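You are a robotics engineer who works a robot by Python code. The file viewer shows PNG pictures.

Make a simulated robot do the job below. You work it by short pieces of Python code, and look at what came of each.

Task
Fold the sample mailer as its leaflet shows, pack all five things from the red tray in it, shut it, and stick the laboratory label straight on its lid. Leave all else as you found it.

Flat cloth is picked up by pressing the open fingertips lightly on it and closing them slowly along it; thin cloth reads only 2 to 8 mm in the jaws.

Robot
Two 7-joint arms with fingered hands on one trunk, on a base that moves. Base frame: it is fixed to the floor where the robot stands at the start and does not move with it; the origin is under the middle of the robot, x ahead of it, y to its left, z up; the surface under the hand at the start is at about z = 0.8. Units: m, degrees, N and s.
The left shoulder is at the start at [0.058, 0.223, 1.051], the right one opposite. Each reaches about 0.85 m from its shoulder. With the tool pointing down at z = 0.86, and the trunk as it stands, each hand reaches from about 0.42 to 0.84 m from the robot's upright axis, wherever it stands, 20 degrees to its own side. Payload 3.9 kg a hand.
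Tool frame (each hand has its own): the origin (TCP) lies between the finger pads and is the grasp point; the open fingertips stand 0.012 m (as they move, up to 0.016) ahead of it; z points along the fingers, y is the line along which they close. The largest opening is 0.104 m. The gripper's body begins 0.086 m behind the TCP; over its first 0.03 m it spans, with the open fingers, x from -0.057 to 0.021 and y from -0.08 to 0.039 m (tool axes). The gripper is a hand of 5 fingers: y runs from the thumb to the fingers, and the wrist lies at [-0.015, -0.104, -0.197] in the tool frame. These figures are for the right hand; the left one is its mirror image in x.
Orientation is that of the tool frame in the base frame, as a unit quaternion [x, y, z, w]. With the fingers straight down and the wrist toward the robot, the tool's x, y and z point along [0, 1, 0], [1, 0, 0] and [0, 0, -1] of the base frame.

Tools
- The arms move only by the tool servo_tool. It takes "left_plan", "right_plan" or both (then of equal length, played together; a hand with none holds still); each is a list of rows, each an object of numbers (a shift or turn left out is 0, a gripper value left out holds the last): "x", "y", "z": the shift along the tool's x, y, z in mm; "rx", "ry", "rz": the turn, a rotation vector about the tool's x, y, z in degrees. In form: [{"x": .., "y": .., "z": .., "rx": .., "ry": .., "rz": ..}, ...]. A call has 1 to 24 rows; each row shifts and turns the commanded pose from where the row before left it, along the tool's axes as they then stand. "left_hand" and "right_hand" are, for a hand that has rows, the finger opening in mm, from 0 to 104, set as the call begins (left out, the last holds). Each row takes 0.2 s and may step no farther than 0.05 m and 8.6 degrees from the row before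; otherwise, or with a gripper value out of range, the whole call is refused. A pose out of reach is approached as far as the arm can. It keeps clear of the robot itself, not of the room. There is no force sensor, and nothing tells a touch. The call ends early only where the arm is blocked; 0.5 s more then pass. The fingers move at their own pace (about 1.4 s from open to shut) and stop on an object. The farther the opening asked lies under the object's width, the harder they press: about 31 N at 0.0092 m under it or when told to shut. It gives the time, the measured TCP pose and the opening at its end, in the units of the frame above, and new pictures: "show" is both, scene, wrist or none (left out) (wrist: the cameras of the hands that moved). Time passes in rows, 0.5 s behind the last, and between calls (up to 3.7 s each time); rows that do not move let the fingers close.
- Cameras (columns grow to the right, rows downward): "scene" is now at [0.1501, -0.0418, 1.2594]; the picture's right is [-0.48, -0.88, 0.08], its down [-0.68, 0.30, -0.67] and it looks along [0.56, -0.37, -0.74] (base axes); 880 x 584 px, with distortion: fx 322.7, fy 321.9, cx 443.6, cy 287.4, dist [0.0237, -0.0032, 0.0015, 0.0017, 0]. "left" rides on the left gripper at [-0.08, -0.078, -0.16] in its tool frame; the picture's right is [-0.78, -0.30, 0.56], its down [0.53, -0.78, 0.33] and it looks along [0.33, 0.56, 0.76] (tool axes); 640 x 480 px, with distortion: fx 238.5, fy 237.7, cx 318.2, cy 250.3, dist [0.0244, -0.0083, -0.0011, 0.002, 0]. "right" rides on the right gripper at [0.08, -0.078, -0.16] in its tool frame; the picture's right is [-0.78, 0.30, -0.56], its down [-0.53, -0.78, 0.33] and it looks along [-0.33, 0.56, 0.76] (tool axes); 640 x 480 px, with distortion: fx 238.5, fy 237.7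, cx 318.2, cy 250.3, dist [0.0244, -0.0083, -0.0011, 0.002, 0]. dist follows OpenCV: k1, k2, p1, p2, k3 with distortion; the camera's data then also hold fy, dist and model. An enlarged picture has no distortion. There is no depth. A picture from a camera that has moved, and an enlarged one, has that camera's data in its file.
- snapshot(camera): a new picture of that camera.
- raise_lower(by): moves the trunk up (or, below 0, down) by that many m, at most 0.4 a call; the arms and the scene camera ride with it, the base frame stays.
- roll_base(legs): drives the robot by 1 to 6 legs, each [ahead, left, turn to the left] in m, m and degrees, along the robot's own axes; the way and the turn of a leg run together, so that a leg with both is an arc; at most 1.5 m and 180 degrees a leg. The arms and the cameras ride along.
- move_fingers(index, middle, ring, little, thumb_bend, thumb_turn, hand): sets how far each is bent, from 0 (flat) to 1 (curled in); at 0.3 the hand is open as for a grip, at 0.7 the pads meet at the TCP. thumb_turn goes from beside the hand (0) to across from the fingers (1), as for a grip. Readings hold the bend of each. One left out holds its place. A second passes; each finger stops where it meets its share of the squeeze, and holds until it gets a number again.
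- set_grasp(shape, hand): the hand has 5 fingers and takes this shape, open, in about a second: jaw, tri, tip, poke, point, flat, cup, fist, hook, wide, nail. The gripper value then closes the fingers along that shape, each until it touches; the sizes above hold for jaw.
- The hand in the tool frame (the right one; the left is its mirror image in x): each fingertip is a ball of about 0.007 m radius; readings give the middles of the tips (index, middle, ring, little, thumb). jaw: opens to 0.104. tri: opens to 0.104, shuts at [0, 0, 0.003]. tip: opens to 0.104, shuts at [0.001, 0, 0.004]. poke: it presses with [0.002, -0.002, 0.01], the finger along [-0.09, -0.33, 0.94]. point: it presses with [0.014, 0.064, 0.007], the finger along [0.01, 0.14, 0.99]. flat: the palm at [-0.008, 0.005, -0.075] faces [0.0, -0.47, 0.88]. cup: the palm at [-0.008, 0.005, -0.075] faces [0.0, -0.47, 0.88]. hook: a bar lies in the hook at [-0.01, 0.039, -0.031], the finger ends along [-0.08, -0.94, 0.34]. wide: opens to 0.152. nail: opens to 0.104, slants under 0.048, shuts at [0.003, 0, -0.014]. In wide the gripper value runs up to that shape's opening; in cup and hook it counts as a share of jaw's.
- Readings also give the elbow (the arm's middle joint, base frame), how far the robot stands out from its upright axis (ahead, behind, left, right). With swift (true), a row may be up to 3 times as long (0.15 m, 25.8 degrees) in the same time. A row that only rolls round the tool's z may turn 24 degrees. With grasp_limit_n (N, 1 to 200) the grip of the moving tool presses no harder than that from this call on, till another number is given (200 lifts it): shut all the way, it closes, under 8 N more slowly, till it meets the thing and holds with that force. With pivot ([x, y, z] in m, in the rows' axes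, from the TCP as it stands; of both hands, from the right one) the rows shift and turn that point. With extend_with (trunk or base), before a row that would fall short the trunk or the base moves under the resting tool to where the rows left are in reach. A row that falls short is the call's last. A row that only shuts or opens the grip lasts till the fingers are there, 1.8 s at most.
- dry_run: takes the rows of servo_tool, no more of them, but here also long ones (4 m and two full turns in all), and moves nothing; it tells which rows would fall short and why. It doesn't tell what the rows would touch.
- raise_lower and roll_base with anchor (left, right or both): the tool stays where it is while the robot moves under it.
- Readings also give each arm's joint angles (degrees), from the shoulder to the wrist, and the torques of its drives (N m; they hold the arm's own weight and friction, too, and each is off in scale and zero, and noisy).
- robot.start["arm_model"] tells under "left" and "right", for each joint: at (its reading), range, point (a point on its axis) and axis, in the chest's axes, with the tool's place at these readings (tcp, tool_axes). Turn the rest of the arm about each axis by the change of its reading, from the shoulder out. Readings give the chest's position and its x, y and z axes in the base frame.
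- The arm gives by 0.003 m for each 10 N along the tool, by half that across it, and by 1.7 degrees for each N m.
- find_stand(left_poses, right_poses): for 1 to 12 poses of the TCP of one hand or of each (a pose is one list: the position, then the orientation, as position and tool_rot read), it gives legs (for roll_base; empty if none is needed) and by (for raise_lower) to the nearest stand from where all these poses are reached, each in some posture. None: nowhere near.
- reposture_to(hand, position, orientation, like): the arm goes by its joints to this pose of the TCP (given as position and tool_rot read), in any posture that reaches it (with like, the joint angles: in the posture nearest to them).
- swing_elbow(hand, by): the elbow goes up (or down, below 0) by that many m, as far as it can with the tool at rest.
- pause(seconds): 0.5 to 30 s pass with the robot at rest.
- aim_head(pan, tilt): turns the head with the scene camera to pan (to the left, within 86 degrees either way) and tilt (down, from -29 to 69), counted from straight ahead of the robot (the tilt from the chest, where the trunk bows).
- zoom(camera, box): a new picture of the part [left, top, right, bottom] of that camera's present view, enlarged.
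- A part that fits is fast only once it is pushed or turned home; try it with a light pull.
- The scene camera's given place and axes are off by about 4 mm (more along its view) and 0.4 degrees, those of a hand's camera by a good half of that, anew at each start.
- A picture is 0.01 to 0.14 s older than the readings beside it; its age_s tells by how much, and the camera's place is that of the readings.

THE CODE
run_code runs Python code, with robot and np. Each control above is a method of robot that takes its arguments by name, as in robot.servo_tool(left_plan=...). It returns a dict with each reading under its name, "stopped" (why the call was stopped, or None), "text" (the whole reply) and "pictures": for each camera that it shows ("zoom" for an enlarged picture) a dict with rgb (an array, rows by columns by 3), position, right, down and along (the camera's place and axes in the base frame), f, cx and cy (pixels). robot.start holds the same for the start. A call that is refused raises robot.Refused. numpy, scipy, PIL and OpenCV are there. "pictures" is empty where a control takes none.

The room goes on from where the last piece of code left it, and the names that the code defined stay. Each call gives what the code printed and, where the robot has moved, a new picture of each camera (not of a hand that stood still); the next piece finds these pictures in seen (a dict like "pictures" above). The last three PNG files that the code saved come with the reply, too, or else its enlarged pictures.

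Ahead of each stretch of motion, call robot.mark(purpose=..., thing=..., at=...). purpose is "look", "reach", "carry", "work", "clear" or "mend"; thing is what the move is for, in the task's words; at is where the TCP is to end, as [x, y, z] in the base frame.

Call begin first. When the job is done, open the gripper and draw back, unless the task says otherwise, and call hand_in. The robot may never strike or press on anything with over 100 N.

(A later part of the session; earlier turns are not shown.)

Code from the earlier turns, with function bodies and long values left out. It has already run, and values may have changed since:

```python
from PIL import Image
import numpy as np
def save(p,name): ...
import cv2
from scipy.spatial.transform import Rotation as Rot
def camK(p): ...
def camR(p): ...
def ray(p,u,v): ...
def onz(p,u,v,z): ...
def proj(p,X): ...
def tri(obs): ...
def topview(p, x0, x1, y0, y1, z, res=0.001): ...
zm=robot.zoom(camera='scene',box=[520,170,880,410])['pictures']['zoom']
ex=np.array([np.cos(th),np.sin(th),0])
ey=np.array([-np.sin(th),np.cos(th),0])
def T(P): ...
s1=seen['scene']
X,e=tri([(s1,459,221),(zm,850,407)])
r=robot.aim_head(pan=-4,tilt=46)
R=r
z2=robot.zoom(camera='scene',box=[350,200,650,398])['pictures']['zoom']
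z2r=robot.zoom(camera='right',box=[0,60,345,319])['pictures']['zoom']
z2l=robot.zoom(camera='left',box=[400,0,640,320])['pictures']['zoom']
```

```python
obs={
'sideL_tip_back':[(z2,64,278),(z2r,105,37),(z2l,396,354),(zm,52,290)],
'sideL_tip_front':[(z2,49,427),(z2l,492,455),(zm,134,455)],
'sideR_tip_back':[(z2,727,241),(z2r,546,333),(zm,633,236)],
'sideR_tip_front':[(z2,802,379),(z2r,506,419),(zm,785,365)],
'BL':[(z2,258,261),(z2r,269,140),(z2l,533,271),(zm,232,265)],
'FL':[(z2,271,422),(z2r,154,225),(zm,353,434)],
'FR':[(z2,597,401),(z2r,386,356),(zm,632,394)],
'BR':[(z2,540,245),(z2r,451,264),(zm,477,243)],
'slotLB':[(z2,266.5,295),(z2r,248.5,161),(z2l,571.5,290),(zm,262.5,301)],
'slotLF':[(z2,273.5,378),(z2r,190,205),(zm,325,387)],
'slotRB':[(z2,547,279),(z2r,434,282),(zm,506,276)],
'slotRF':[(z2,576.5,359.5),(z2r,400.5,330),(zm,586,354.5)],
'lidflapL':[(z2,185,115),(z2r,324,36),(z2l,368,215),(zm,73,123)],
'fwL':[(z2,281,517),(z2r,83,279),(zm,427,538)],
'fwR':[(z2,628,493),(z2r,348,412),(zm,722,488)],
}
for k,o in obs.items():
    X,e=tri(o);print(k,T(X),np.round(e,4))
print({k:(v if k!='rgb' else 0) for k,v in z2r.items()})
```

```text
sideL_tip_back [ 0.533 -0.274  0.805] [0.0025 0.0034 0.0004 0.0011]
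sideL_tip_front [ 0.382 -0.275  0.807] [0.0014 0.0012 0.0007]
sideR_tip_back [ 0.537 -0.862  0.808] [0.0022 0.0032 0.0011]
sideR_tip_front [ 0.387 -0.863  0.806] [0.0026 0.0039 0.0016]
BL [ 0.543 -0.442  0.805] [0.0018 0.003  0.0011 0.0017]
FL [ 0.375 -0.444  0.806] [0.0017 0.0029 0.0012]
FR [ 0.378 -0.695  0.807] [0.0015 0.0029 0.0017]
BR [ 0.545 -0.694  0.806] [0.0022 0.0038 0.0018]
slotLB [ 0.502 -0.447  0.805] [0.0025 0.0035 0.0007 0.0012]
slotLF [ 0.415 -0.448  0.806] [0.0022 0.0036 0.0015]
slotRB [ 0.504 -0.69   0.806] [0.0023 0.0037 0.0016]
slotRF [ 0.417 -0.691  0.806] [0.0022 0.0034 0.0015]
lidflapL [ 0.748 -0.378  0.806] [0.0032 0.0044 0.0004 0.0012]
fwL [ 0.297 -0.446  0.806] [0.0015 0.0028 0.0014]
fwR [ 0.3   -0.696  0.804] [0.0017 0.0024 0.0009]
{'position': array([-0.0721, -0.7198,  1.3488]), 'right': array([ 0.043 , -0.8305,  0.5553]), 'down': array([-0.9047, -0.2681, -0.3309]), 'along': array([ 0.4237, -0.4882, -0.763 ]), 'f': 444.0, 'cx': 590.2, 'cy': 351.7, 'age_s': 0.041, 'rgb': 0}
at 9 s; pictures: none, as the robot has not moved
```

```python
from PIL import ImageDraw
RW=np.array([ex,ey,[0,0,1.]]).T   # W -> base
def toW(p):
    q=dict(p)
    for k in ('position','right','down','along'): q[k]=RW.T@np.array(p[k],float)
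    return q
def gridtop(p,x0,x1,y0,y1,z,res,name,step=0.05):
    im=Image.fromarray(topview(p,x0,x1,y0,y1,z,res));d=ImageDraw.Draw(im)
    for x in np.arange(np.ceil(x0/step)*step,x1,step):
        v=(x1-x)/res;d.line([(0,v),(12,v)],fill=(255,0,0));d.text((14,v-5),'%.2f'%x,fill=(255,0,0))
        for y in np.arange(np.ceil(y0/step)*step,y1,step):
            u=(y1-y)/res;d.line([(u-3,v),(u+3,v)],fill=(255,0,0));d.line([(u,v-3),(u,v+3)],fill=(255,0,0))
    for y in np.arange(np.ceil(y0/step)*step,y1,step):
        u=(y1-y)/res;d.text((u-12,2),'%.2f'%y,fill=(255,0,0))
    im.save(name)
gridtop(toW(z2),0.27,0.90,-0.90,-0.24,0.806,0.0006,'z1.png')
P={'FL':(271,422),'FR':(597,401),'BL':(258,261),'BR':(540,245),'slotLB0':(265.5,280),'slotLB1':(267.5,310),'slotLF0':(272,361),'slotLF1':(275,395),'slotRB':(547,279),'slotRF':(576.5,359.5),
'owLf':(162,428),'owLb':(163,267),'stripLf':(154,424),'iwLf':(49,427),'iwLb':(64,278),'owRf':(700,394),'owRb':(632,243),'iwRf':(802,379),'iwRb':(727,241),
'fwL':(281,517),'fwR':(628,493),'earLf0':(172,431),'earLf1':(172,502),'earLf2':(206,515),'earRf1':(722,464),
'earLb0':(173,263),'earLb1':(172,216),'earLb2':(199,205),'bwtopL':(254,199),'bwtopR':(518,186),'lidL0':(261,197),'lidR0':(509,184),'lidL1':(253,94),'lidR1':(473,84),'lfL0':(185,115),'lfL1':(185,152),'lfL2':(252,99),'tuck':(350,47),'tuckL':(255,70),'notchtop':(456,491),'tedgeL':(0,466),'tedgeR':(850,424)}
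Q={k:onz(toW(z2),u,v,0.806) for k,(u,v) in P.items()}
c=(Q['FL']+Q['FR']+Q['BL']+Q['BR'])/4
yv=(Q['iwLf']+Q['iwLb']-Q['iwRf']-Q['iwRb']);yv/=np.linalg.norm(yv);xv=np.cross(yv,[0,0,1])
print(c,np.degrees(np.arctan2(xv[1],xv[0])))
for k,q in Q.items(): print(k,np.round([(q-c)@xv*1000,(q-c)@yv*1000],1))
print(Q['tedgeL'],Q['tedgeR'])
```

```text
[ 0.46238011 -0.56942066  0.806     ] 0.580917669779513
FL [-83.6 126.7]
FR [ -83.6 -126.4]
BL [ 83.4 126.2]
BR [  83.9 -126.5]
slotLB0 [ 60.6 121.2]
slotLB1 [ 26.9 121.7]
slotLF0 [-26.4 121.8]
slotLF1 [-59.2 121.8]
slotRB [  43.4 -121.8]
slotRF [ -43.3 -122.1]
owLf [-82.7 209.2]
owLb [ 82.5 209.5]
stripLf [-78.7 215.3]
iwLf [-75.4 294.5]
iwLb [ 76.  294.9]
owRf [ -83.3 -208.4]
owRb [  80.1 -209.4]
iwRf [ -75.5 -294.2]
iwRb [  76.1 -295.4]
fwL [-162.5  125.2]
fwR [-162.7 -124.5]
earLf0 [-85.9 201.7]
earLf1 [-145.1  201.7]
earLf2 [-157.   177.8]
earRf1 [-144.8 -201.1]
earLb0 [ 86.6 200.8]
earLb1 [145.6 201.7]
earLb2 [158.3 176.6]
bwtopL [162.6 125.1]
bwtopR [ 161.6 -126.1]
lidL0 [164.8 118.4]
lidR0 [ 165.  -118.3]
lidL1 [322.5 116.7]
lidR1 [ 322.2 -118. ]
lfL0 [292.7 188.4]
lfL1 [234.7 188.9]
lfL2 [314.1 118.2]
tuck [399.4   4. ]
tuckL [364.5 112.1]
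notchtop [-151.8   -1.7]
tedgeL [-106.4  327.4]
tedgeR [-118.6 -311.7]
[ 0.35263054 -0.24315949  0.806     ] [ 0.34695236 -0.88230815  0.806     ]
at 9 s; pictures: z1.png
```

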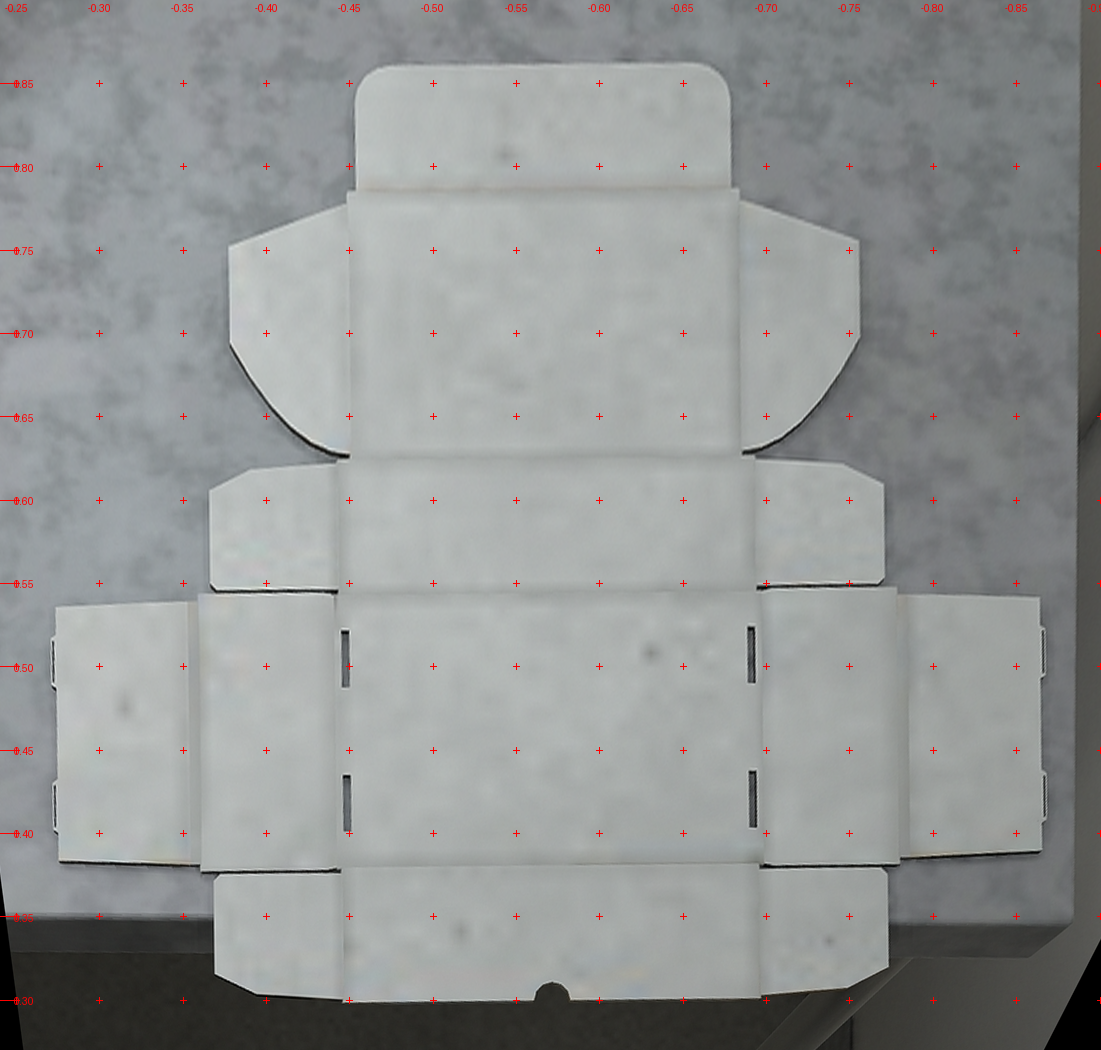

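```python
AM=robot.start['arm_model']
def poseW(r,h):
    p=RW.T@np.array(r[h+'_position']);M=RW.T@Rot.from_quat(r[h+'_tool_rot']).as_matrix();return p,M
def chestW(r):
    C=np.array(r['chest axes']).T;U,S,Vt=np.linalg.svd(C);C=U@Vt
    return RW.T@np.array(r['chest position']),RW.T@C
def fk(h,q,ch):
    m=AM[h];Rm=np.eye(3);t=np.zeros(3);pts=[];axs=[]
    for i in range(7):
        a=np.array(m['axis'][i]);a=a/np.linalg.norm(a);p=np.array(m['point'][i])
        pts.append(Rm@p+t);axs.append(Rm@a)
        Ri=Rot.from_rotvec(a*np.radians(q[i]-m['at'][i])).as_matrix()
        t=Rm@(p-Ri@p)+t;Rm=Rm@Ri
    P=Rm@np.array(m['tcp'])+t;M=Rm@np.array(m['tool_axes']).T
    c,C=ch
    return C@P+c,C@M,np.array(pts)@C.T+c,np.array(axs)@C.T
for h in ('left','right'):
    P,M,pt,ax=fk(h,R[h+'_joint angles'],chestW(R));print(P,poseW(R,h)[0],pt[3],RW.T@R[h+'_elbow']);print(np.round(M,3));print(np.round(pt,3)); print('wrist pts in tool',np.round((pt[4:]-P)@M,3), np.round(ax[4:]@M,3))
print(chestW(R))
def planeview(p,o,u,v,ur,vr,res):
    us=np.arange(ur[0],ur[1],res);vs=np.arange(vr[0],vr[1],res)
    U,V=np.meshgrid(us,vs);Pn=o+U.reshape(-1,1)*u+V.reshape(-1,1)*v
    uv=proj(p,Pn)
    im=cv2.remap(p['rgb'],uv[:,0].reshape(U.shape).astype(np.float32),uv[:,1].reshape(U.shape).astype(np.float32),cv2.INTER_CUBIC)
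    im=Image.fromarray(im);d=ImageDraw.Draw(im)
    for a in np.arange(np.ceil(ur[0]/.02)*.02,ur[1],.02):
        d.text(((a-ur[0])/res-8,2),'%d'%round(a*1000),fill=(255,0,0))
        for b in np.arange(np.ceil(vr[0]/.02)*.02,vr[1],.02):
            x=(a-ur[0])/res;y=(b-vr[0])/res;d.line([(x-3,y),(x+3,y)],fill=(255,0,0));d.line([(x,y-3),(x,y+3)],fill=(255,0,0))
    for b in np.arange(np.ceil(vr[0]/.02)*.02,vr[1],.02): d.text((2,(b-vr[0])/res-5),'%d'%round(b*1000),fill=(255,0,0))
    return im
zh=robot.zoom(camera='scene',box=[660,110,880,300])['pictures']['zoom']
p,M=poseW(R,'right')
planeview(toW(zh),p+0.004*M[:,0],M[:,1],M[:,2],(-0.10,0.12),(-0.16,0.04),0.0003).save('z1.png')
zh=robot.zoom(camera='scene',box=[0,0,230,210])['pictures']['zoom']
p,M=poseW(R,'left')
planeview(toW(zh),p-0.004*M[:,0],M[:,1],M[:,2],(-0.14,0.12),(-0.22,0.04),0.0003).save('z2.png')
```

```text
[ 0.42483339 -0.06401974  1.20409218] [ 0.425239   -0.06443703  1.2028    ] [0.13316288 0.05008336 1.18507016] [0.13420012 0.05059673 1.1852    ]
[[-0.004  1.    -0.002]
 [ 1.     0.004 -0.   ]
 [-0.    -0.002 -1.   ]]
[[-0.086 -0.262  1.208]
 [-0.086 -0.193  1.208]
 [-0.024 -0.118  1.197]
 [ 0.133  0.05   1.185]
 [ 0.202  0.029  1.253]
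 [ 0.321 -0.049  1.401]
 [ 0.354 -0.049  1.357]]
wrist pts in tool [[ 0.094 -0.223 -0.048]
 [ 0.015 -0.104 -0.197]
 [ 0.015 -0.071 -0.153]] [[ 0.382 -0.575  0.724]
 [-0.92  -0.313  0.236]
 [-0.    -0.602 -0.799]]
[ 0.23639303 -0.78555291  1.18933656] [ 0.23528866 -0.78597126  1.1896    ] [-0.12445463 -0.94628578  1.31568714] [-0.12401914 -0.95082879  1.3155    ]
[[-0.005  1.    -0.001]
 [ 1.     0.005  0.002]
 [ 0.002 -0.001 -1.   ]]
[[-0.085 -0.569  1.208]
 [-0.085 -0.639  1.208]
 [-0.102 -0.731  1.237]
 [-0.124 -0.946  1.316]
 [-0.037 -0.91   1.345]
 [ 0.132 -0.801  1.387]
 [ 0.165 -0.801  1.343]]
wrist pts in tool [[-0.123 -0.274 -0.156]
 [-0.015 -0.104 -0.197]
 [-0.015 -0.071 -0.153]] [[ 0.527  0.826 -0.201]
 [-0.829  0.447 -0.337]
 [ 0.     0.602  0.799]]
(array([-0.12522594, -0.41595682,  1.2081    ]), array([[ 9.99819510e-01, -3.80846433e-03,  1.86129947e-02],
       [ 3.81373051e-03,  9.99992697e-01, -2.47442742e-04],
       [-1.86119164e-02,  3.18383027e-04,  9.99826733e-01]]))
at 9 s; pictures: z1.png, z2.png
```

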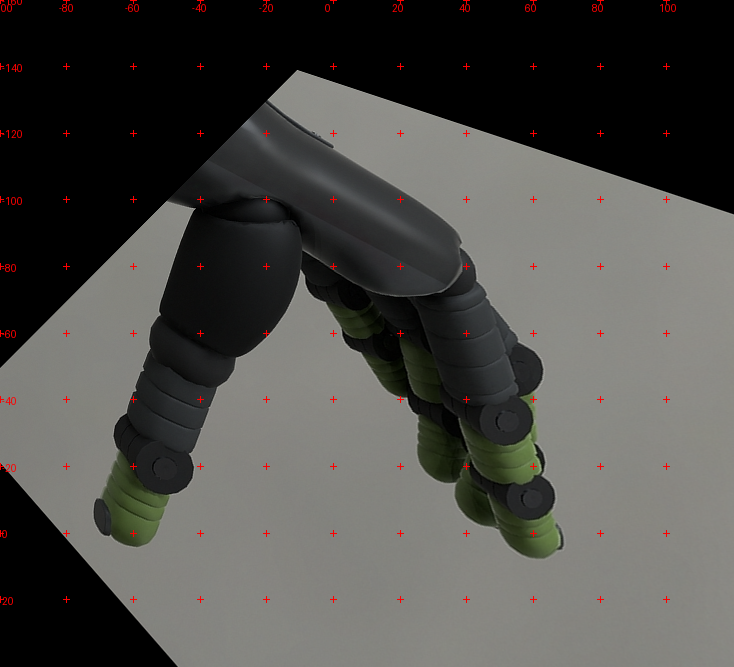

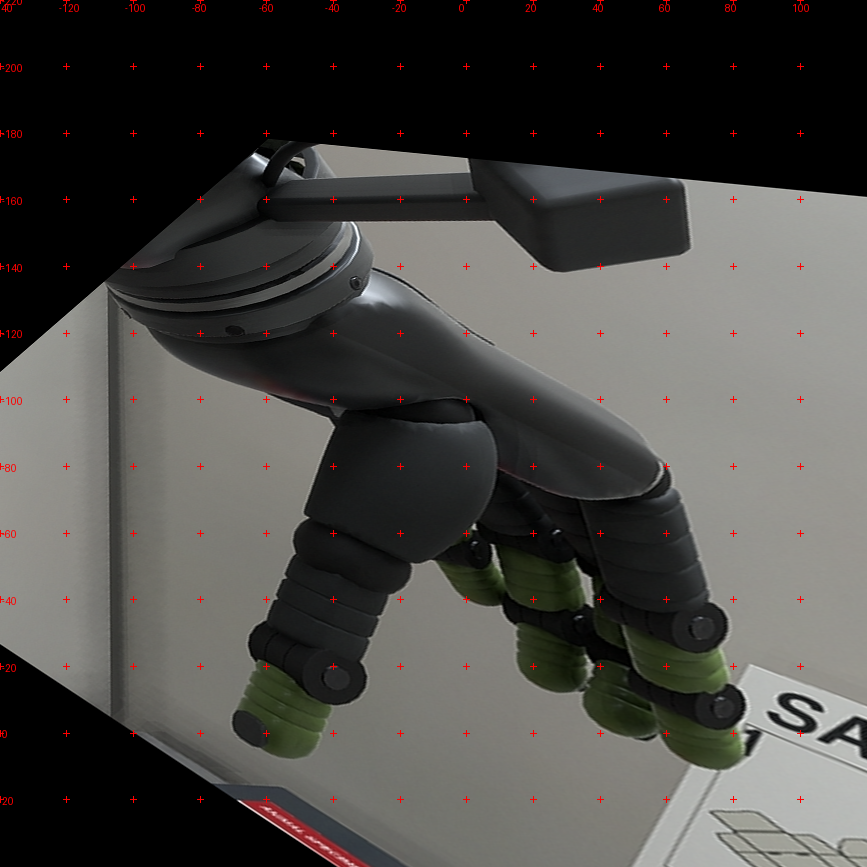

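```python
from scipy.spatial.transform import Slerp
def Rx(a): return Rot.from_euler('x',a,degrees=True).as_matrix()
def Ry(a): return Rot.from_euler('y',a,degrees=True).as_matrix()
def Rz(a): return Rot.from_euler('z',a,degrees=True).as_matrix()
M0=np.array([[0,1,0],[1,0,0],[0,0,-1.]]).T
def ori(yaw=0,pitch=0,roll=0):
    # pitch>0: tool z tilts forward (toward tool y); roll about the forward axis; yaw about vertical
    return Rz(yaw)@Rx(roll)@Ry(-pitch)@M0
V=lambda *a: np.array(a,float)
cmd={h:poseW(R,h) for h in ('left','right')}
def ang(A,B): return np.degrees(np.linalg.norm(Rot.from_matrix(A.T@B).as_rotvec()))
def interp(a,b,t):
    rv=Rot.from_matrix(a[1].T@b[1]).as_rotvec()
    return (a[0]+(b[0]-a[0])*t, a[1]@Rot.from_rotvec(rv*t).as_matrix())
def path(start,wps,step=0.04,astep=7.5,n=None,ease=True,smooth=0):
    K=[start]+list(wps)
    c=[max(np.linalg.norm(b[0]-a[0])/step,ang(a[1],b[1])/astep,1e-6) for a,b in zip(K[:-1],K[1:])]
    s=np.concatenate([[0],np.cumsum(c)]);L=s[-1]
    if n is None: n=int(np.ceil(L+(1.0 if ease and L>2 else 0)))
    n=max(n,1)
    w=np.ones(n)
    if ease and n>=4: w[0]=0.55;w[-1]=0.45
    ss=np.cumsum(w)/w.sum()*L
    out=[]
    for x in ss:
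        i=min(np.searchsorted(s,x,side='right')-1,len(c)-1)
        out.append(interp(K[i],K[i+1],min(1,(x-s[i])/c[i])))
    for _ in range(smooth):
        Q=[start]+out
        out=[interp(Q[i],interp(Q[i-1],Q[i+1],0.5),0.5) for i in range(1,len(Q)-1)]+[Q[-1]]
    return out
def rows(start,poses):
    out=[];p,M=start
    for q,N in poses:
        d=M.T@(q-p)*1000;rv=np.degrees(Rot.from_matrix(M.T@N).as_rotvec())
        out.append(dict(x=float(d[0]),y=float(d[1]),z=float(d[2]),rx=float(rv[0]),ry=float(rv[1]),rz=float(rv[2])));p,M=q,N
    return out
def eul(M):
    e=Rot.from_matrix(M@M0.T).as_euler('ZXY',degrees=True);return np.round([e[0],-e[2],e[1]],1)
def status(hs=('left','right')):
    for h in hs:
        p,M=poseW(R,h)
        print(h,'p',np.round(p,4),'ypr',eul(M),'err mm',np.round((p-cmd[h][0])*1000,1),'deg',round(ang(M,cmd[h][1]),1),'open',R[h+'_opening'],R[h+'_shape'],'q',R[h+'_joint angles'],'elb',np.round(RW.T@R[h+'_elbow'],2))
def go(left=None,right=None,lh=None,rh=None,show='none',quiet=False,**kw):
    global R
    n=max(len(left or []),len(right or []))
    pl={}
    for h,ps in (('left',left),('right',right)):
        if ps: pl[h]=list(ps)+[ps[-1]]*(n-len(ps))
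    nch=int(np.ceil(n/24));sz=int(np.ceil(n/nch))
    for i in range(0,n,sz):
        a=dict(kw)
        for h in pl: a[h+'_plan']=rows(cmd[h],pl[h][i:i+sz])
        if lh is not None and i==0: a['left_hand']=lh
        if rh is not None and i==0: a['right_hand']=rh
        if show!='none' and i+sz>=n: a['show']=show
        R=robot.servo_tool(**a)
        for h in pl: cmd[h]=pl[h][i:i+sz][-1]
        if R['stopped']:
            print('STOPPED',R['stopped']);status();
            raise RuntimeError('stopped')
    if not quiet: status(tuple(pl))
    return R
def dry(left=None,right=None):
    a={}
    n=max(len(left or []),len(right or []))
    for h,ps in (('left',left),('right',right)):
        if ps:
            ps=list(ps)+[ps[-1]]*(n-len(ps))
            a[h+'_plan']=rows(cmd[h],ps)
    r=robot.dry_run(**a);print(r['text']);return r
def mark(purpose,thing,p): robot.mark(purpose=purpose,thing=thing,at=[float(x) for x in RW@np.array(p)])
def sync(h): cmd[h]=poseW(R,h)
def tips(h):
    p,M=poseW(R,h);return p+np.array(R[h+'_fingertips'])@M.T
ZT=0.806
crease=V(0.3795,-0.570,ZT-0.0007)
def fw(a,c=crease,rad=0.055,dy=0.0): # pinch pose on the front wall at fold angle a
    return (c+V(-rad*np.cos(np.radians(a)),dy,rad*np.sin(np.radians(a))),ori(0,90-a))
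pre=(V(0.265,-0.570,ZT),ori(0,90))
d=dry(right=[(V(0.24,-0.62,0.93),ori(0,55)),pre,fw(0),fw(30),fw(60),fw(90),fw(125),fw(90),(fw(90)[0]+V(-0.06,0.15,0),ori(0,0))])
print(d.keys())
```

```text
right hand would fall short: row 1, 2, 3, 4, 5, 6 (row 1: joint 4 at its end (1 is at the shoulder); short by 0.237 m and 42.0 degrees; another posture of the arm reaches the last pose; with extend_with the robot looks for a place from which the rows are in reach)
right fingertips at the last pose, as now bent (base frame): [[0.231, -0.512, 0.858], [0.226, -0.529, 0.857], [0.221, -0.545, 0.861], [0.214, -0.558, 0.88], [0.118, -0.481, 0.859]]
dict_keys(['stopped', 'text', 'right hand would fall short', 'right fingertips at the last pose, as now bent (base frame)', 'pictures'])
at 9 s; pictures: scene
```

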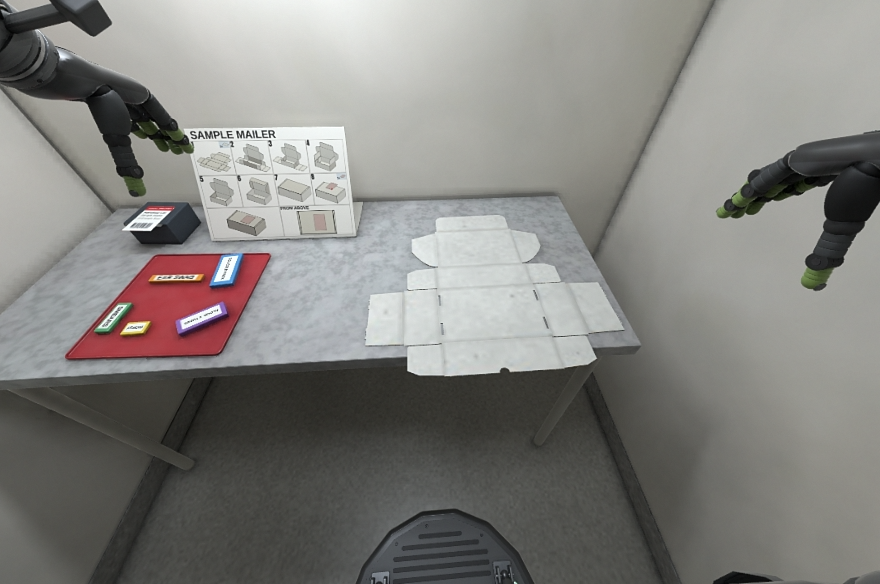

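```python
def ik(h,q0,pose,ch,it=60,qref=None):
    q=np.array(q0,float);lo,hi=np.array(AM[h]['range']).T
    mid=(lo+hi)/2;half=(hi-lo)/2
    for k in range(it):
        P,M,pt,ax=fk(h,q,ch)
        e=np.concatenate([pose[0]-P,0.3*Rot.from_matrix(pose[1]@M.T).as_rotvec()])
        J=np.vstack([np.cross(ax,P-pt).T,0.3*ax.T])
        Ji=J.T@np.linalg.inv(J@J.T+1e-4*np.eye(6))
        g=-((q-mid)/half)**7*0.05 if k<it-15 else np.zeros(7)
        dq=Ji@e+(np.eye(7)-Ji@J)@g
        m=np.abs(dq).max()
        if m>0.2: dq*=0.2/m
        q=np.clip(q+np.degrees(dq),lo,hi)
        if np.linalg.norm(e)<2e-4 and m<2e-3: break
    P,M,pt,ax=fk(h,q,ch)
    return q,np.linalg.norm(P-pose[0]),ang(M,pose[1]),pt
def sim(h,wps,q=None,start=None):
    q=R[h+'_joint angles'] if q is None else q;cur=start or cmd[h];ch=chestW(R)
    for w in wps:
        for ps in path(cur,[w],ease=False): q,ep,ea,pt=ik(h,q,ps,ch,it=25)
        cur=w
        print(np.round(w[0],3),eul(w[1]),'q',np.round(q).astype(int),'err',round(ep*1000),round(ea),'elb',np.round(pt[3],2),'wr',np.round(pt[5],2))
    return q
W1=[(V(0.33,-0.70,1.02),ori(0,15)),(V(0.30,-0.62,0.90),ori(0,50)),(V(0.265,-0.58,0.83),ori(0,80)),pre,fw(0),fw(30),fw(60),fw(90),fw(125),fw(90),(fw(90)[0]+V(-0.06,0.15,0),ori(0,0))]
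sim('right',W1)
d=dry(right=W1)
```

```text
[ 0.33 -0.7   1.02] [-0. 15.  0.] q [-35 113  22 136  32 -50  92] err 0 0 elb [ 0.01 -0.94  1.31] wr [ 0.18 -0.71  1.18]
[ 0.3  -0.62  0.9 ] [-0. 50.  0.] q [ -66  147   17  136  -32 -115  143] err 188 20 elb [ 0.18 -0.81  1.3 ] wr [ 0.14 -0.65  1.05]
[ 0.265 -0.58   0.83 ] [-0. 80.  0.] q [ -66  147   41   98 -136 -115   10] err 458 142 elb [ 0.18 -0.81  1.3 ] wr [ 0.35 -0.63  1.13]
[ 0.265 -0.57   0.806] [-0. 90.  0.] q [ -66  147   47   91 -134 -115    4] err 504 144 elb [ 0.18 -0.8   1.31] wr [ 0.38 -0.63  1.17]
[ 0.324 -0.57   0.805] [-0. 90.  0.] q [ -66  147   46   97 -126 -115   18] err 530 129 elb [ 0.18 -0.8   1.31] wr [ 0.36 -0.61  1.15]
[ 0.332 -0.57   0.833] [-0. 60.  0.] q [ -66  101   60  113 -164  -56  -94] err 359 89 elb [-0.01 -0.96  1.23] wr [ 0.26 -0.81  1.18]
[ 0.352 -0.57   0.853] [-0. 30.  0.] q [ -66  147   11  127   -6  -99 -172] err 201 44 elb [ 0.18 -0.81  1.3 ] wr [ 0.17 -0.68  1.03]
[ 0.38 -0.57  0.86] [-0. -0.  0.] q [ -62  147    9  116   14  -38 -172] err 136 54 elb [ 0.17 -0.81  1.32] wr [ 0.23 -0.72  1.04]
[ 0.411 -0.57   0.85 ] [ -0. -35.   0.] q [ -66  147   41   75  -63   49 -139] err 147 18 elb [ 0.18 -0.81  1.3 ] wr [ 0.43 -0.7   1.17]
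[ 0.38 -0.57  0.86] [-0. -0.  0.] q [ -66  147   37  111 -143   47  -65] err 66 7 elb [ 0.18 -0.81  1.3 ] wr [ 0.29 -0.61  1.1 ]
[ 0.32 -0.42  0.86] [-0. -0.  0.] q [ -66  147   52  120 -139   70  -53] err 202 25 elb [ 0.18 -0.8   1.31] wr [ 0.25 -0.55  1.15]
right hand would fall short: row 2, 3, 4, 5, 6, 7, 8, 9, 10, 11 (row 2: joint 1, 2 at its end (1 is at the shoulder); short by 0.058 m and 14.0 degrees; another posture of the arm reaches the last pose; with extend_with the robot looks for a place from which the rows are in reach)
right fingertips at the last pose, as now bent (base frame): [[0.231, -0.512, 0.858], [0.226, -0.529, 0.857], [0.221, -0.545, 0.861], [0.214, -0.558, 0.88], [0.118, -0.481, 0.859]]
at 9 s; pictures: scene
```

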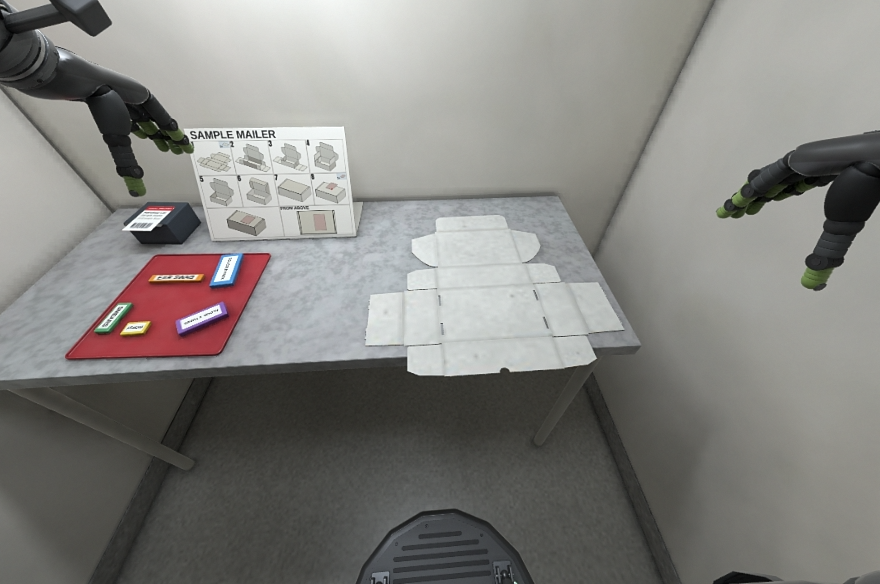

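```python
rng=np.random.default_rng(0)
def sols(h,pose,n=30,ch=None):
    ch=ch or chestW(R);out=[];lo,hi=np.array(AM[h]['range']).T
    for k in range(n):
        q0=rng.uniform([-30,5,-70,40,-150,-100,-160],[90,85,70,130,150,100,160])
        q,ep,ea,pt=ik(h,q0,pose,ch,it=80)
        if ep<0.002 and ea<1 and not any(np.abs(q-o[0]).max()<25 for o in out): out.append((q,pt[3]))
    return out
for q,e in sols('right',pre): print(np.round(q).astype(int),np.round(e,2))
print()
for q,e in sols('right',fw(90)): print(np.round(q).astype(int),np.round(e,2))
print()
for q,e in sols('right',fw(125)): print(np.round(q).astype(int),np.round(e,2))
```

```text
[  6  27 -69  73  62  94 -41] [-0.05 -0.77  0.91]
[-17 -13   8  73 -16  74   4] [-0.16 -0.57  0.9 ]
[ -13  -23   25   73  146  -79 -165] [-0.14 -0.52  0.91]
[  -1   23  -55   73 -129  -87  143] [-0.09 -0.75  0.9 ]
[-13  10 -25  73  23  75 -21] [-0.15 -0.69  0.89]

[ 36  34 -48 110  21 -83  51] [ 0.09 -0.81  0.99]
[ 19   8 -17 110   2 -89  19] [ 0.03 -0.68  0.9 ]
[ 106   30 -140  110 -143   48  -68] [ 0.2  -0.79  1.27]
[ 16 -23   8 110 162  84 165] [ 0.01 -0.51  0.92]
[ 73  44 -96 110  34 -68  80] [ 0.15 -0.85  1.13]

[ 55  19 -47  69  46 -98  32] [ 0.18 -0.73  1.03]
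[  45  -16   15   69  -22 -107   -7] [ 0.15 -0.55  0.99]
[  75   27  -87   69 -103   79 -138] [ 0.2  -0.77  1.13]
[  92   24 -119   69  -79   62 -137] [ 0.22 -0.75  1.2 ]
at 9 s; pictures: none, as the robot has not moved
```

```python
mid=(V(0.27,-0.585,0.90),ori(0,58))
q,ep,ea,pt=ik('right',[0,20,-35,100,20,30,-10],mid,chestW(R));print(np.round(q),ep,ea,pt[3])
qm=q
q0=np.array(R['right_joint angles'])
for t in np.linspace(0,1,9):
    P,M,pt,ax=fk('right',q0+(qm-q0)*t,chestW(R));print(np.round(P,3),eul(M),np.round(pt[3],2),np.round(pt[5],2))
sim('right',[pre,fw(0),fw(30),fw(60),fw(90),fw(125),fw(90),(fw(90)[0]+V(-0.06,0.15,0),ori(0,0))],q=qm,start=mid)
```

```text
[-34.  -4.  -5. 126.  24.   4. -31.] 4.5465097755070864e-06 0.0011202173288839014 [-0.25522708 -0.61379472  0.92850123]
[ 0.236 -0.786  1.189] [ 0.3 -0.1  0.1] [-0.12 -0.95  1.32] [ 0.13 -0.8   1.39]
[ 0.286 -0.75   1.13 ] [13.9  5.9  3.8] [-0.08 -0.96  1.25] [ 0.17 -0.81  1.31]
[ 0.318 -0.707  1.073] [24.4 14.6  6.8] [-0.05 -0.96  1.17] [ 0.19 -0.8   1.23]
[ 0.334 -0.663  1.024] [31.2 25.   8.4] [-0.05 -0.94  1.08] [ 0.2  -0.78  1.15]
[ 0.338 -0.624  0.985] [33.4 35.7  8.5] [-0.07 -0.9   1.01] [ 0.19 -0.76  1.08]
[ 0.333 -0.595  0.954] [30.8 45.2  7.8] [-0.11 -0.84  0.95] [ 0.16 -0.73  1.02]
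[ 0.32  -0.579  0.931] [23.7 52.4  6.4] [-0.16 -0.77  0.92] [ 0.13 -0.69  0.97]
[ 0.299 -0.577  0.914] [13.  56.6  4.1] [-0.21 -0.7   0.91] [ 0.09 -0.64  0.93]
[ 0.27  -0.585  0.9  ] [ 0. 58.  0.] [-0.26 -0.61  0.93] [ 0.05 -0.6   0.92]
[ 0.265 -0.57   0.806] [-0. 90.  0.] q [-15   6 -19  73  17  74 -17] err 0 0 elb [-0.16 -0.67  0.89] wr [ 0.07 -0.59  0.7 ]
[ 0.324 -0.57   0.805] [-0. 90.  0.] q [ -6   5 -19  65  18  72 -16] err 0 0 elb [-0.1  -0.66  0.88] wr [ 0.13 -0.59  0.7 ]
[ 0.332 -0.57   0.833] [-0. 60.  0.] q [-20  -1  -9 104  28  16 -32] err 0 0 elb [-0.19 -0.63  0.9 ] wr [ 0.11 -0.59  0.84]
[ 0.352 -0.57   0.853] [-0. 30.  0.] q [-10 -20   2 121  -3 -42 -18] err 0 0 elb [-0.13 -0.53  0.9 ] wr [ 0.16 -0.59  0.97]
[ 0.38 -0.57  0.86] [-0. -0.  0.] q [ 16  -8  -4 110  -9 -88   1] err 0 0 elb [ 0.02 -0.59  0.9 ] wr [ 0.28 -0.59  1.06]
[ 0.411 -0.57   0.85 ] [ -0. -35.   0.] q [  44   -5   -2   69   -3 -109    4] err 0 0 elb [ 0.15 -0.61  0.98] wr [ 0.44 -0.59  1.07]
[ 0.38 -0.57  0.86] [-0. -0.  0.] q [ 16  -2  -8 110  -5 -89   7] err 0 0 elb [ 0.02 -0.63  0.9 ] wr [ 0.28 -0.59  1.06]
[ 0.32 -0.42  0.86] [-0. -0.  0.] q [ 13  -9 -33 111 -20 -93  27] err 0 0 elb [ 0.   -0.58  0.9 ] wr [ 0.22 -0.44  1.06]
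at 9 s; pictures: none, as the robot has not moved
```

```python
def repost(h,pose,like=None):
    global R
    a=dict(hand=h,position=[float(x) for x in RW@pose[0]],orientation=[float(x) for x in Rot.from_matrix(RW@pose[1]).as_quat()])
    if like is not None: a['like']=[float(x) for x in like]
    R=robot.reposture_to(**a);cmd[h]=pose;print(R['stopped']);status((h,))
def shape(h,s):
    global R
    R=robot.set_grasp(shape=s,hand=h);print(h,R[h+'_bend'],np.round(np.array(R[h+'_fingertips'])*1000).tolist())
def fingers(h,**k):
    global R
    R=robot.move_fingers(hand=h,**k);print(h,R[h+'_bend'],np.round(np.array(R[h+'_fingertips'])*1000).tolist())
mid=(V(0.25,-0.575,0.85),ori(0,75))
qm,ep,ea,pt=ik('right',[-8,22,-50,95,55,55,-45],mid,chestW(R));print(np.round(qm),ep,ea,pt[3])
for t in np.linspace(0,1,9):
    P,M,pt,ax=fk('right',q0+(qm-q0)*t,chestW(R));print(np.round(P,3),eul(M),np.round(P+M@V(0,-0.06,0.01),3))
mark('reach','front wall of the sample mailer',fw(0)[0])
shape('right','tri')
repost('right',mid,qm)
d=dry(right=[pre,fw(0),fw(30),fw(60),fw(90),fw(125),fw(90),(fw(90)[0]+V(-0.06,0.15,0),ori(0,0))])
```

```text
[-17.  29. -42. 102.  58.  62. -50.] 2.683155188542924e-07 4.057925071648855e-05 [-0.16092936 -0.78723081  0.92520971]
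[ 0.236 -0.786  1.189] [ 0.3 -0.1  0.1] [ 0.176 -0.786  1.179]
[ 0.298 -0.761  1.142] [13.   8.8  6.1] [ 0.242 -0.772  1.123]
[ 0.345 -0.734  1.091] [22.7 20.   8.8] [ 0.295 -0.751  1.061]
[ 0.375 -0.707  1.037] [28.7 32.   8.6] [ 0.332 -0.724  0.997]
[ 0.386 -0.68   0.983] [30.4 43.4  6.6] [ 0.352 -0.694  0.935]
[ 0.378 -0.653  0.934] [27.9 53.6  3.9] [ 0.352 -0.662  0.88 ]
[ 0.352 -0.625  0.893] [21.6 62.5  1.6] [ 0.333 -0.631  0.835]
[ 0.308 -0.599  0.864] [12.1 69.8  0.3] [ 0.297 -0.601  0.804]
[ 0.25  -0.575  0.85 ] [ 0. 75. -0.] [ 0.244 -0.575  0.789]
right [0.31, 0.3, 0.92, 0.93, 0.3, 0.97] [[9.0, 58.0, 3.0], [-9.0, 59.0, 5.0], [-25.0, -7.0, -50.0], [-37.0, -9.0, -56.0], [0.0, -60.0, 2.0]]
Traceback (most recent call last):
  File "code18", line 19, in <module>
    repost('right',mid,qm)
    ~~~~~~^^^^^^^^^^^^^^^^
  File "code18", line 6, in repost
    R=robot.reposture_to(**a);cmd[h]=pose;print(R['stopped']);status((h,))
Refused: it found no way there; nothing moved
at 10 s; pictures: scene
```

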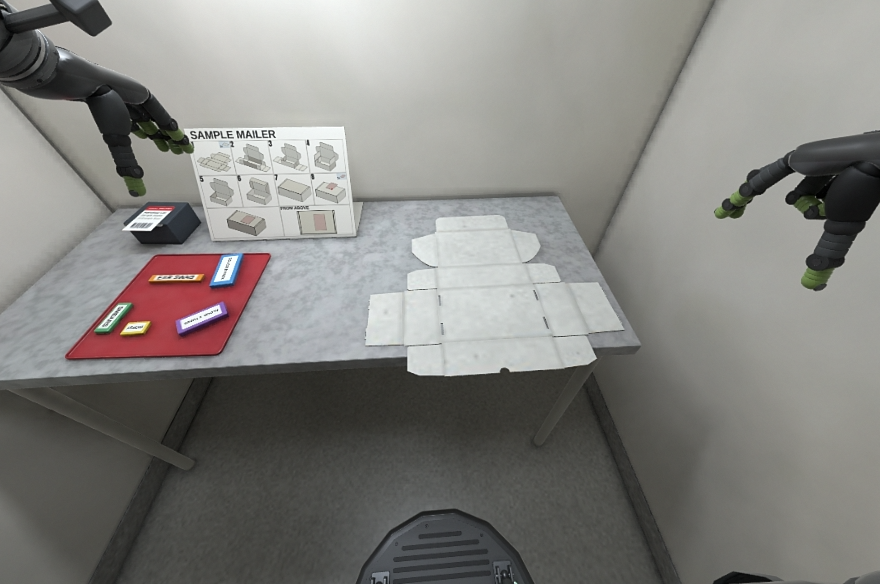

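```python
mid=(V(0.255,-0.585,0.91),ori(0,60))
qm,ep,ea,pt=ik('right',[-15,30,-45,120,75,35,-70],mid,chestW(R));print(np.round(qm),ep,ea,pt[3])
lowest=[]
for t in np.linspace(0,1,9):
    P,M,pt,ax=fk('right',q0+(qm-q0)*t,chestW(R));th_=P+M@V(0,-0.06,0.01);print(np.round(P,3),eul(M),np.round(th_,3));lowest.append(th_[2])
if min(lowest)>0.845:
    repost('right',mid,qm)
    d=dry(right=[pre,fw(0),fw(30),fw(60),fw(90),fw(125),fw(90),(fw(90)[0]+V(-0.06,0.15,0),ori(0,0))])
```

```text
[-25.  31. -31. 128.  88.  42. -81.] 3.599450069797521e-06 0.0005369777355203032 [-0.19605529 -0.79827848  0.94341375]
[ 0.236 -0.786  1.189] [ 0.3 -0.1  0.1] [ 0.176 -0.786  1.179]
[ 0.273 -0.739  1.131] [18.7  5.1  5.3] [ 0.217 -0.756  1.116]
[ 0.296 -0.688  1.08 ] [33.3 15.2  8.3] [ 0.248 -0.716  1.055]
[ 0.308 -0.64   1.039] [42.8 27.9  8.4] [ 0.269 -0.669  1.003]
[ 0.312 -0.6    1.009] [45.6 40.9  6.2] [ 0.281 -0.624  0.962]
[ 0.31  -0.574  0.985] [41.4 52.1  3.9] [ 0.286 -0.59   0.932]
[ 0.303 -0.564  0.964] [31.3 59.9  2.6] [ 0.283 -0.573  0.907]
[ 0.286 -0.569  0.939] [16.8 62.7  1.9] [ 0.268 -0.572  0.881]
[ 0.255 -0.585  0.91 ] [-0. 60.  0.] [ 0.234 -0.585  0.853]
None
right p [ 0.2553 -0.5851  0.9102] ypr [ 0.3 60.2  0. ] err mm [ 0.3 -0.1  0.2] deg 0.4 open 0.102 tri q [-24.9, 31.3, -31.2, 127.0, 87.4, 42.7, -79.6] elb [-0.2  -0.8   0.95]
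right hand would fall short: row 5, 6, 7, 8 (row 5: joint 5 at its end (1 is at the shoulder); short by 0.023 m and 25.0 degrees; another posture of the arm reaches the last pose; with extend_with the robot looks for a place from which the rows are in reach)
right fingertips at the last pose, as now bent (base frame): [[0.229, -0.509, 0.857], [0.225, -0.526, 0.856], [0.157, -0.521, 0.915], [0.153, -0.531, 0.922], [0.115, -0.48, 0.858]]
at 14 s; pictures: scene, right
```

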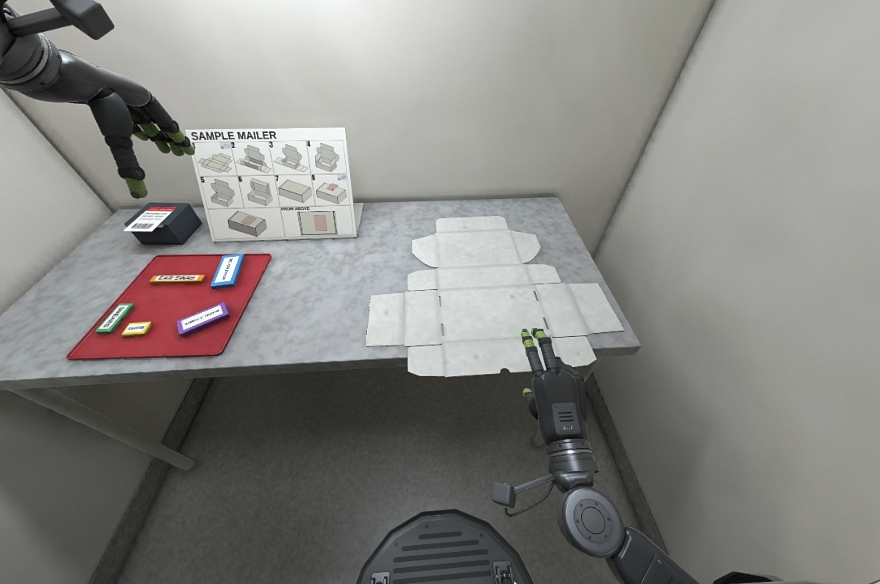

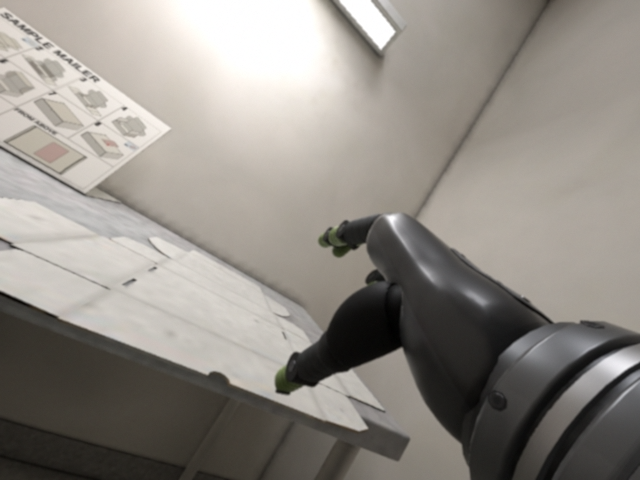

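```python
def jpath(h,q1,n=9):
    q0=np.array(R[h+'_joint angles'])
    for t in np.linspace(0,1,n):
        P,M,pt,ax=fk(h,q0+(q1-q0)*t,chestW(R));print(np.round(P,3),eul(M),'thumb',np.round(P+M@V(0,-0.06,0.01),3),'fing',np.round(P+M@V(0,0.06,0.01),3))
pre=(V(0.25,-0.570,0.812),ori(0,85))
qm,ep,ea,pt=ik('right',[-1,28,-55,80,-120,-80,135],pre,chestW(R));print(np.round(qm),ep,ea,pt[3])
jpath('right',qm)
sim('right',[fw(0),fw(30),fw(60),fw(90),fw(125),fw(90),(fw(90)[0]+V(-0.06,0.15,0),ori(0,0))],q=qm,start=pre)
```

```text
[  -2.   28.  -60.   81. -122.  -85.  137.] 3.7522428131611764e-06 0.001377117475245089 [-0.09176575 -0.77930786  0.91365046]
[ 0.255 -0.586  0.911] [ 0.2 60.3 -0.1] thumb [ 0.234 -0.586  0.854] fing [ 0.293 -0.585  0.958]
[ 0.235 -0.493  0.899] [22.7 64.   0.2] thumb [ 0.219 -0.5    0.84 ] fing [ 0.268 -0.48   0.948]
[ 0.195 -0.431  0.831] [40.9 53.3 -0.1] thumb [ 0.174 -0.449  0.777] fing [ 0.228 -0.402  0.873]
[ 0.162 -0.424  0.736] [47.1 34.3  1.2] thumb [ 0.131 -0.456  0.694] fing [ 0.2   -0.384  0.762]
[ 0.157 -0.47   0.656] [39.9 16.9 -2.7] thumb [ 0.116 -0.506  0.629] fing [ 0.203 -0.431  0.664]
[ 0.184 -0.539  0.622] [ 24.4  12.6 -13.8] thumb [ 0.135 -0.567  0.6  ] fing [ 0.239 -0.513  0.626]
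[ 0.23  -0.594  0.648] [  4.1  28.5 -21.6] thumb [ 0.183 -0.611  0.613] fing [ 0.287 -0.583  0.666]
[ 0.264 -0.606  0.722] [ -9.4  56.6 -14.6] thumb [ 0.237 -0.616  0.668] fing [ 0.306 -0.602  0.765]
[ 0.25  -0.57   0.812] [-0. 85. -0.] thumb [ 0.255 -0.57   0.751] fing [ 0.265 -0.57   0.871]
[ 0.324 -0.57   0.805] [-0. 90.  0.] q [  10   22  -62   64 -120  -88  145] err 0 0 elb [-0.03 -0.75  0.9 ] wr [ 0.13 -0.58  0.7 ]
[ 0.332 -0.57   0.833] [-0. 60.  0.] q [  1  34 -53 104 -87 -56 112] err 0 0 elb [-0.07 -0.81  0.93] wr [ 0.11 -0.58  0.84]
[ 0.352 -0.57   0.853] [-0. 30.  0.] q [ 12  37 -47 120 -25 -62  67] err 0 0 elb [-0.02 -0.83  0.95] wr [ 0.16 -0.58  0.97]
[ 0.38 -0.57  0.86] [-0. -0.  0.] q [ 33  32 -44 110  19 -83  48] err 0 0 elb [ 0.08 -0.8   0.98] wr [ 0.28 -0.58  1.06]
[ 0.411 -0.57   0.85 ] [ -0. -35.   0.] q [ 55  20 -48  68  47 -97  32] err 0 0 elb [ 0.18 -0.73  1.04] wr [ 0.44 -0.59  1.07]
[ 0.38 -0.57  0.86] [-0. -0.  0.] q [ 39  37 -52 110  23 -81  54] err 0 0 elb [ 0.09 -0.82  1.  ] wr [ 0.28 -0.58  1.06]
[ 0.32 -0.42  0.86] [-0. -0.  0.] q [ 40  16 -64 110   9 -97  66] err 0 0 elb [ 0.12 -0.71  0.97] wr [ 0.22 -0.43  1.06]
at 14 s; pictures: none, as the robot has not moved
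```

```python
def fw(a,c=crease,rad=0.055,dy=0.0,b=0):
    return (c+V(-rad*np.cos(np.radians(a)),dy,rad*np.sin(np.radians(a))),Ry(a)@Rz(b)@ori(0,90))
def dry2(h,ps,start=None):
    r=robot.dry_run(**{h+'_plan':rows(cmd[h],ps)})
    return r['text'].split('\n')[0][:200]
for b in (0,10,20,25,30,35,40,45,50):
    g=fw(0,b=b);pre=(g[0]-0.06*g[1][:,2],g[1])
    print(b,dry2('right',[pre]+[fw(a,b=b) for a in (0,15,30,45,60,75,90,105,125,90)]+[(fw(90)[0]+V(-0.06,0.15,0),fw(90,b=b)[1])]))
```

```text
0 right hand would fall short: row 7, 8, 9, 10, 11, 12 (row 7: joint 5 at its end (1 is at the shoulder); short by 0.009 m and 10.0 degrees; another posture of the arm reaches the last pose; with extend
10 every row is in reach
20 every row is in reach
25 every row is in reach
30 every row is in reach
35 every row is in reach
40 every row is in reach
45 every row is in reach
50 every row is in reach
at 14 s; pictures: scene
```

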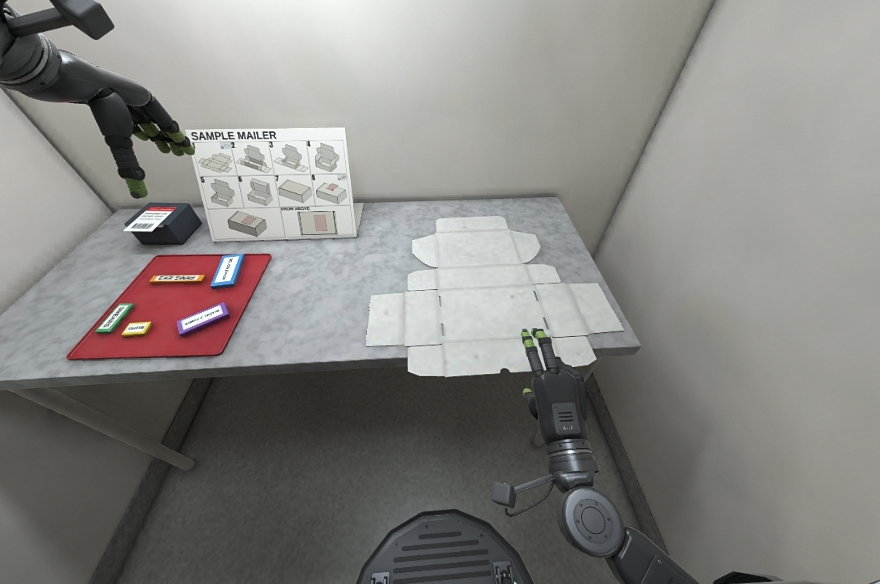

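```python
B=20
g=fw(0,b=B);pre=(g[0]-0.055*g[1][:,2],g[1])
ps=path(cmd['right'],[pre],step=0.03)+path(pre,[g],step=0.02)
go(right=ps,rh=40)
print(R['right_fingertips'],R['right_bend'],np.round(tips('right'),3))
```

```text
right p [ 0.3248 -0.5678  0.8061] ypr [19.9 90.   0. ] err mm [0.3 2.2 0.8] deg 0.1 open 0.0407 tri q [6.5, 25.3, -50.0, 62.9, 38.2, 78.2, -10.8] elb [-0.04 -0.77  0.91]
[[0.0089, 0.0271, 0.0047], [-0.0091, 0.0274, 0.0034], [-0.0255, -0.0071, -0.0557], [-0.0374, -0.0081, -0.0608], [-0.0003, -0.0284, 0.0027]] [0.55, 0.55, 0.95, 0.96, 0.53, 1.0] [[ 0.326 -0.558  0.833]
 [ 0.331 -0.575  0.834]
 [ 0.281 -0.611  0.799]
 [ 0.28  -0.624  0.798]
 [ 0.327 -0.567  0.778]]
at 16 s; pictures: scene, right
```

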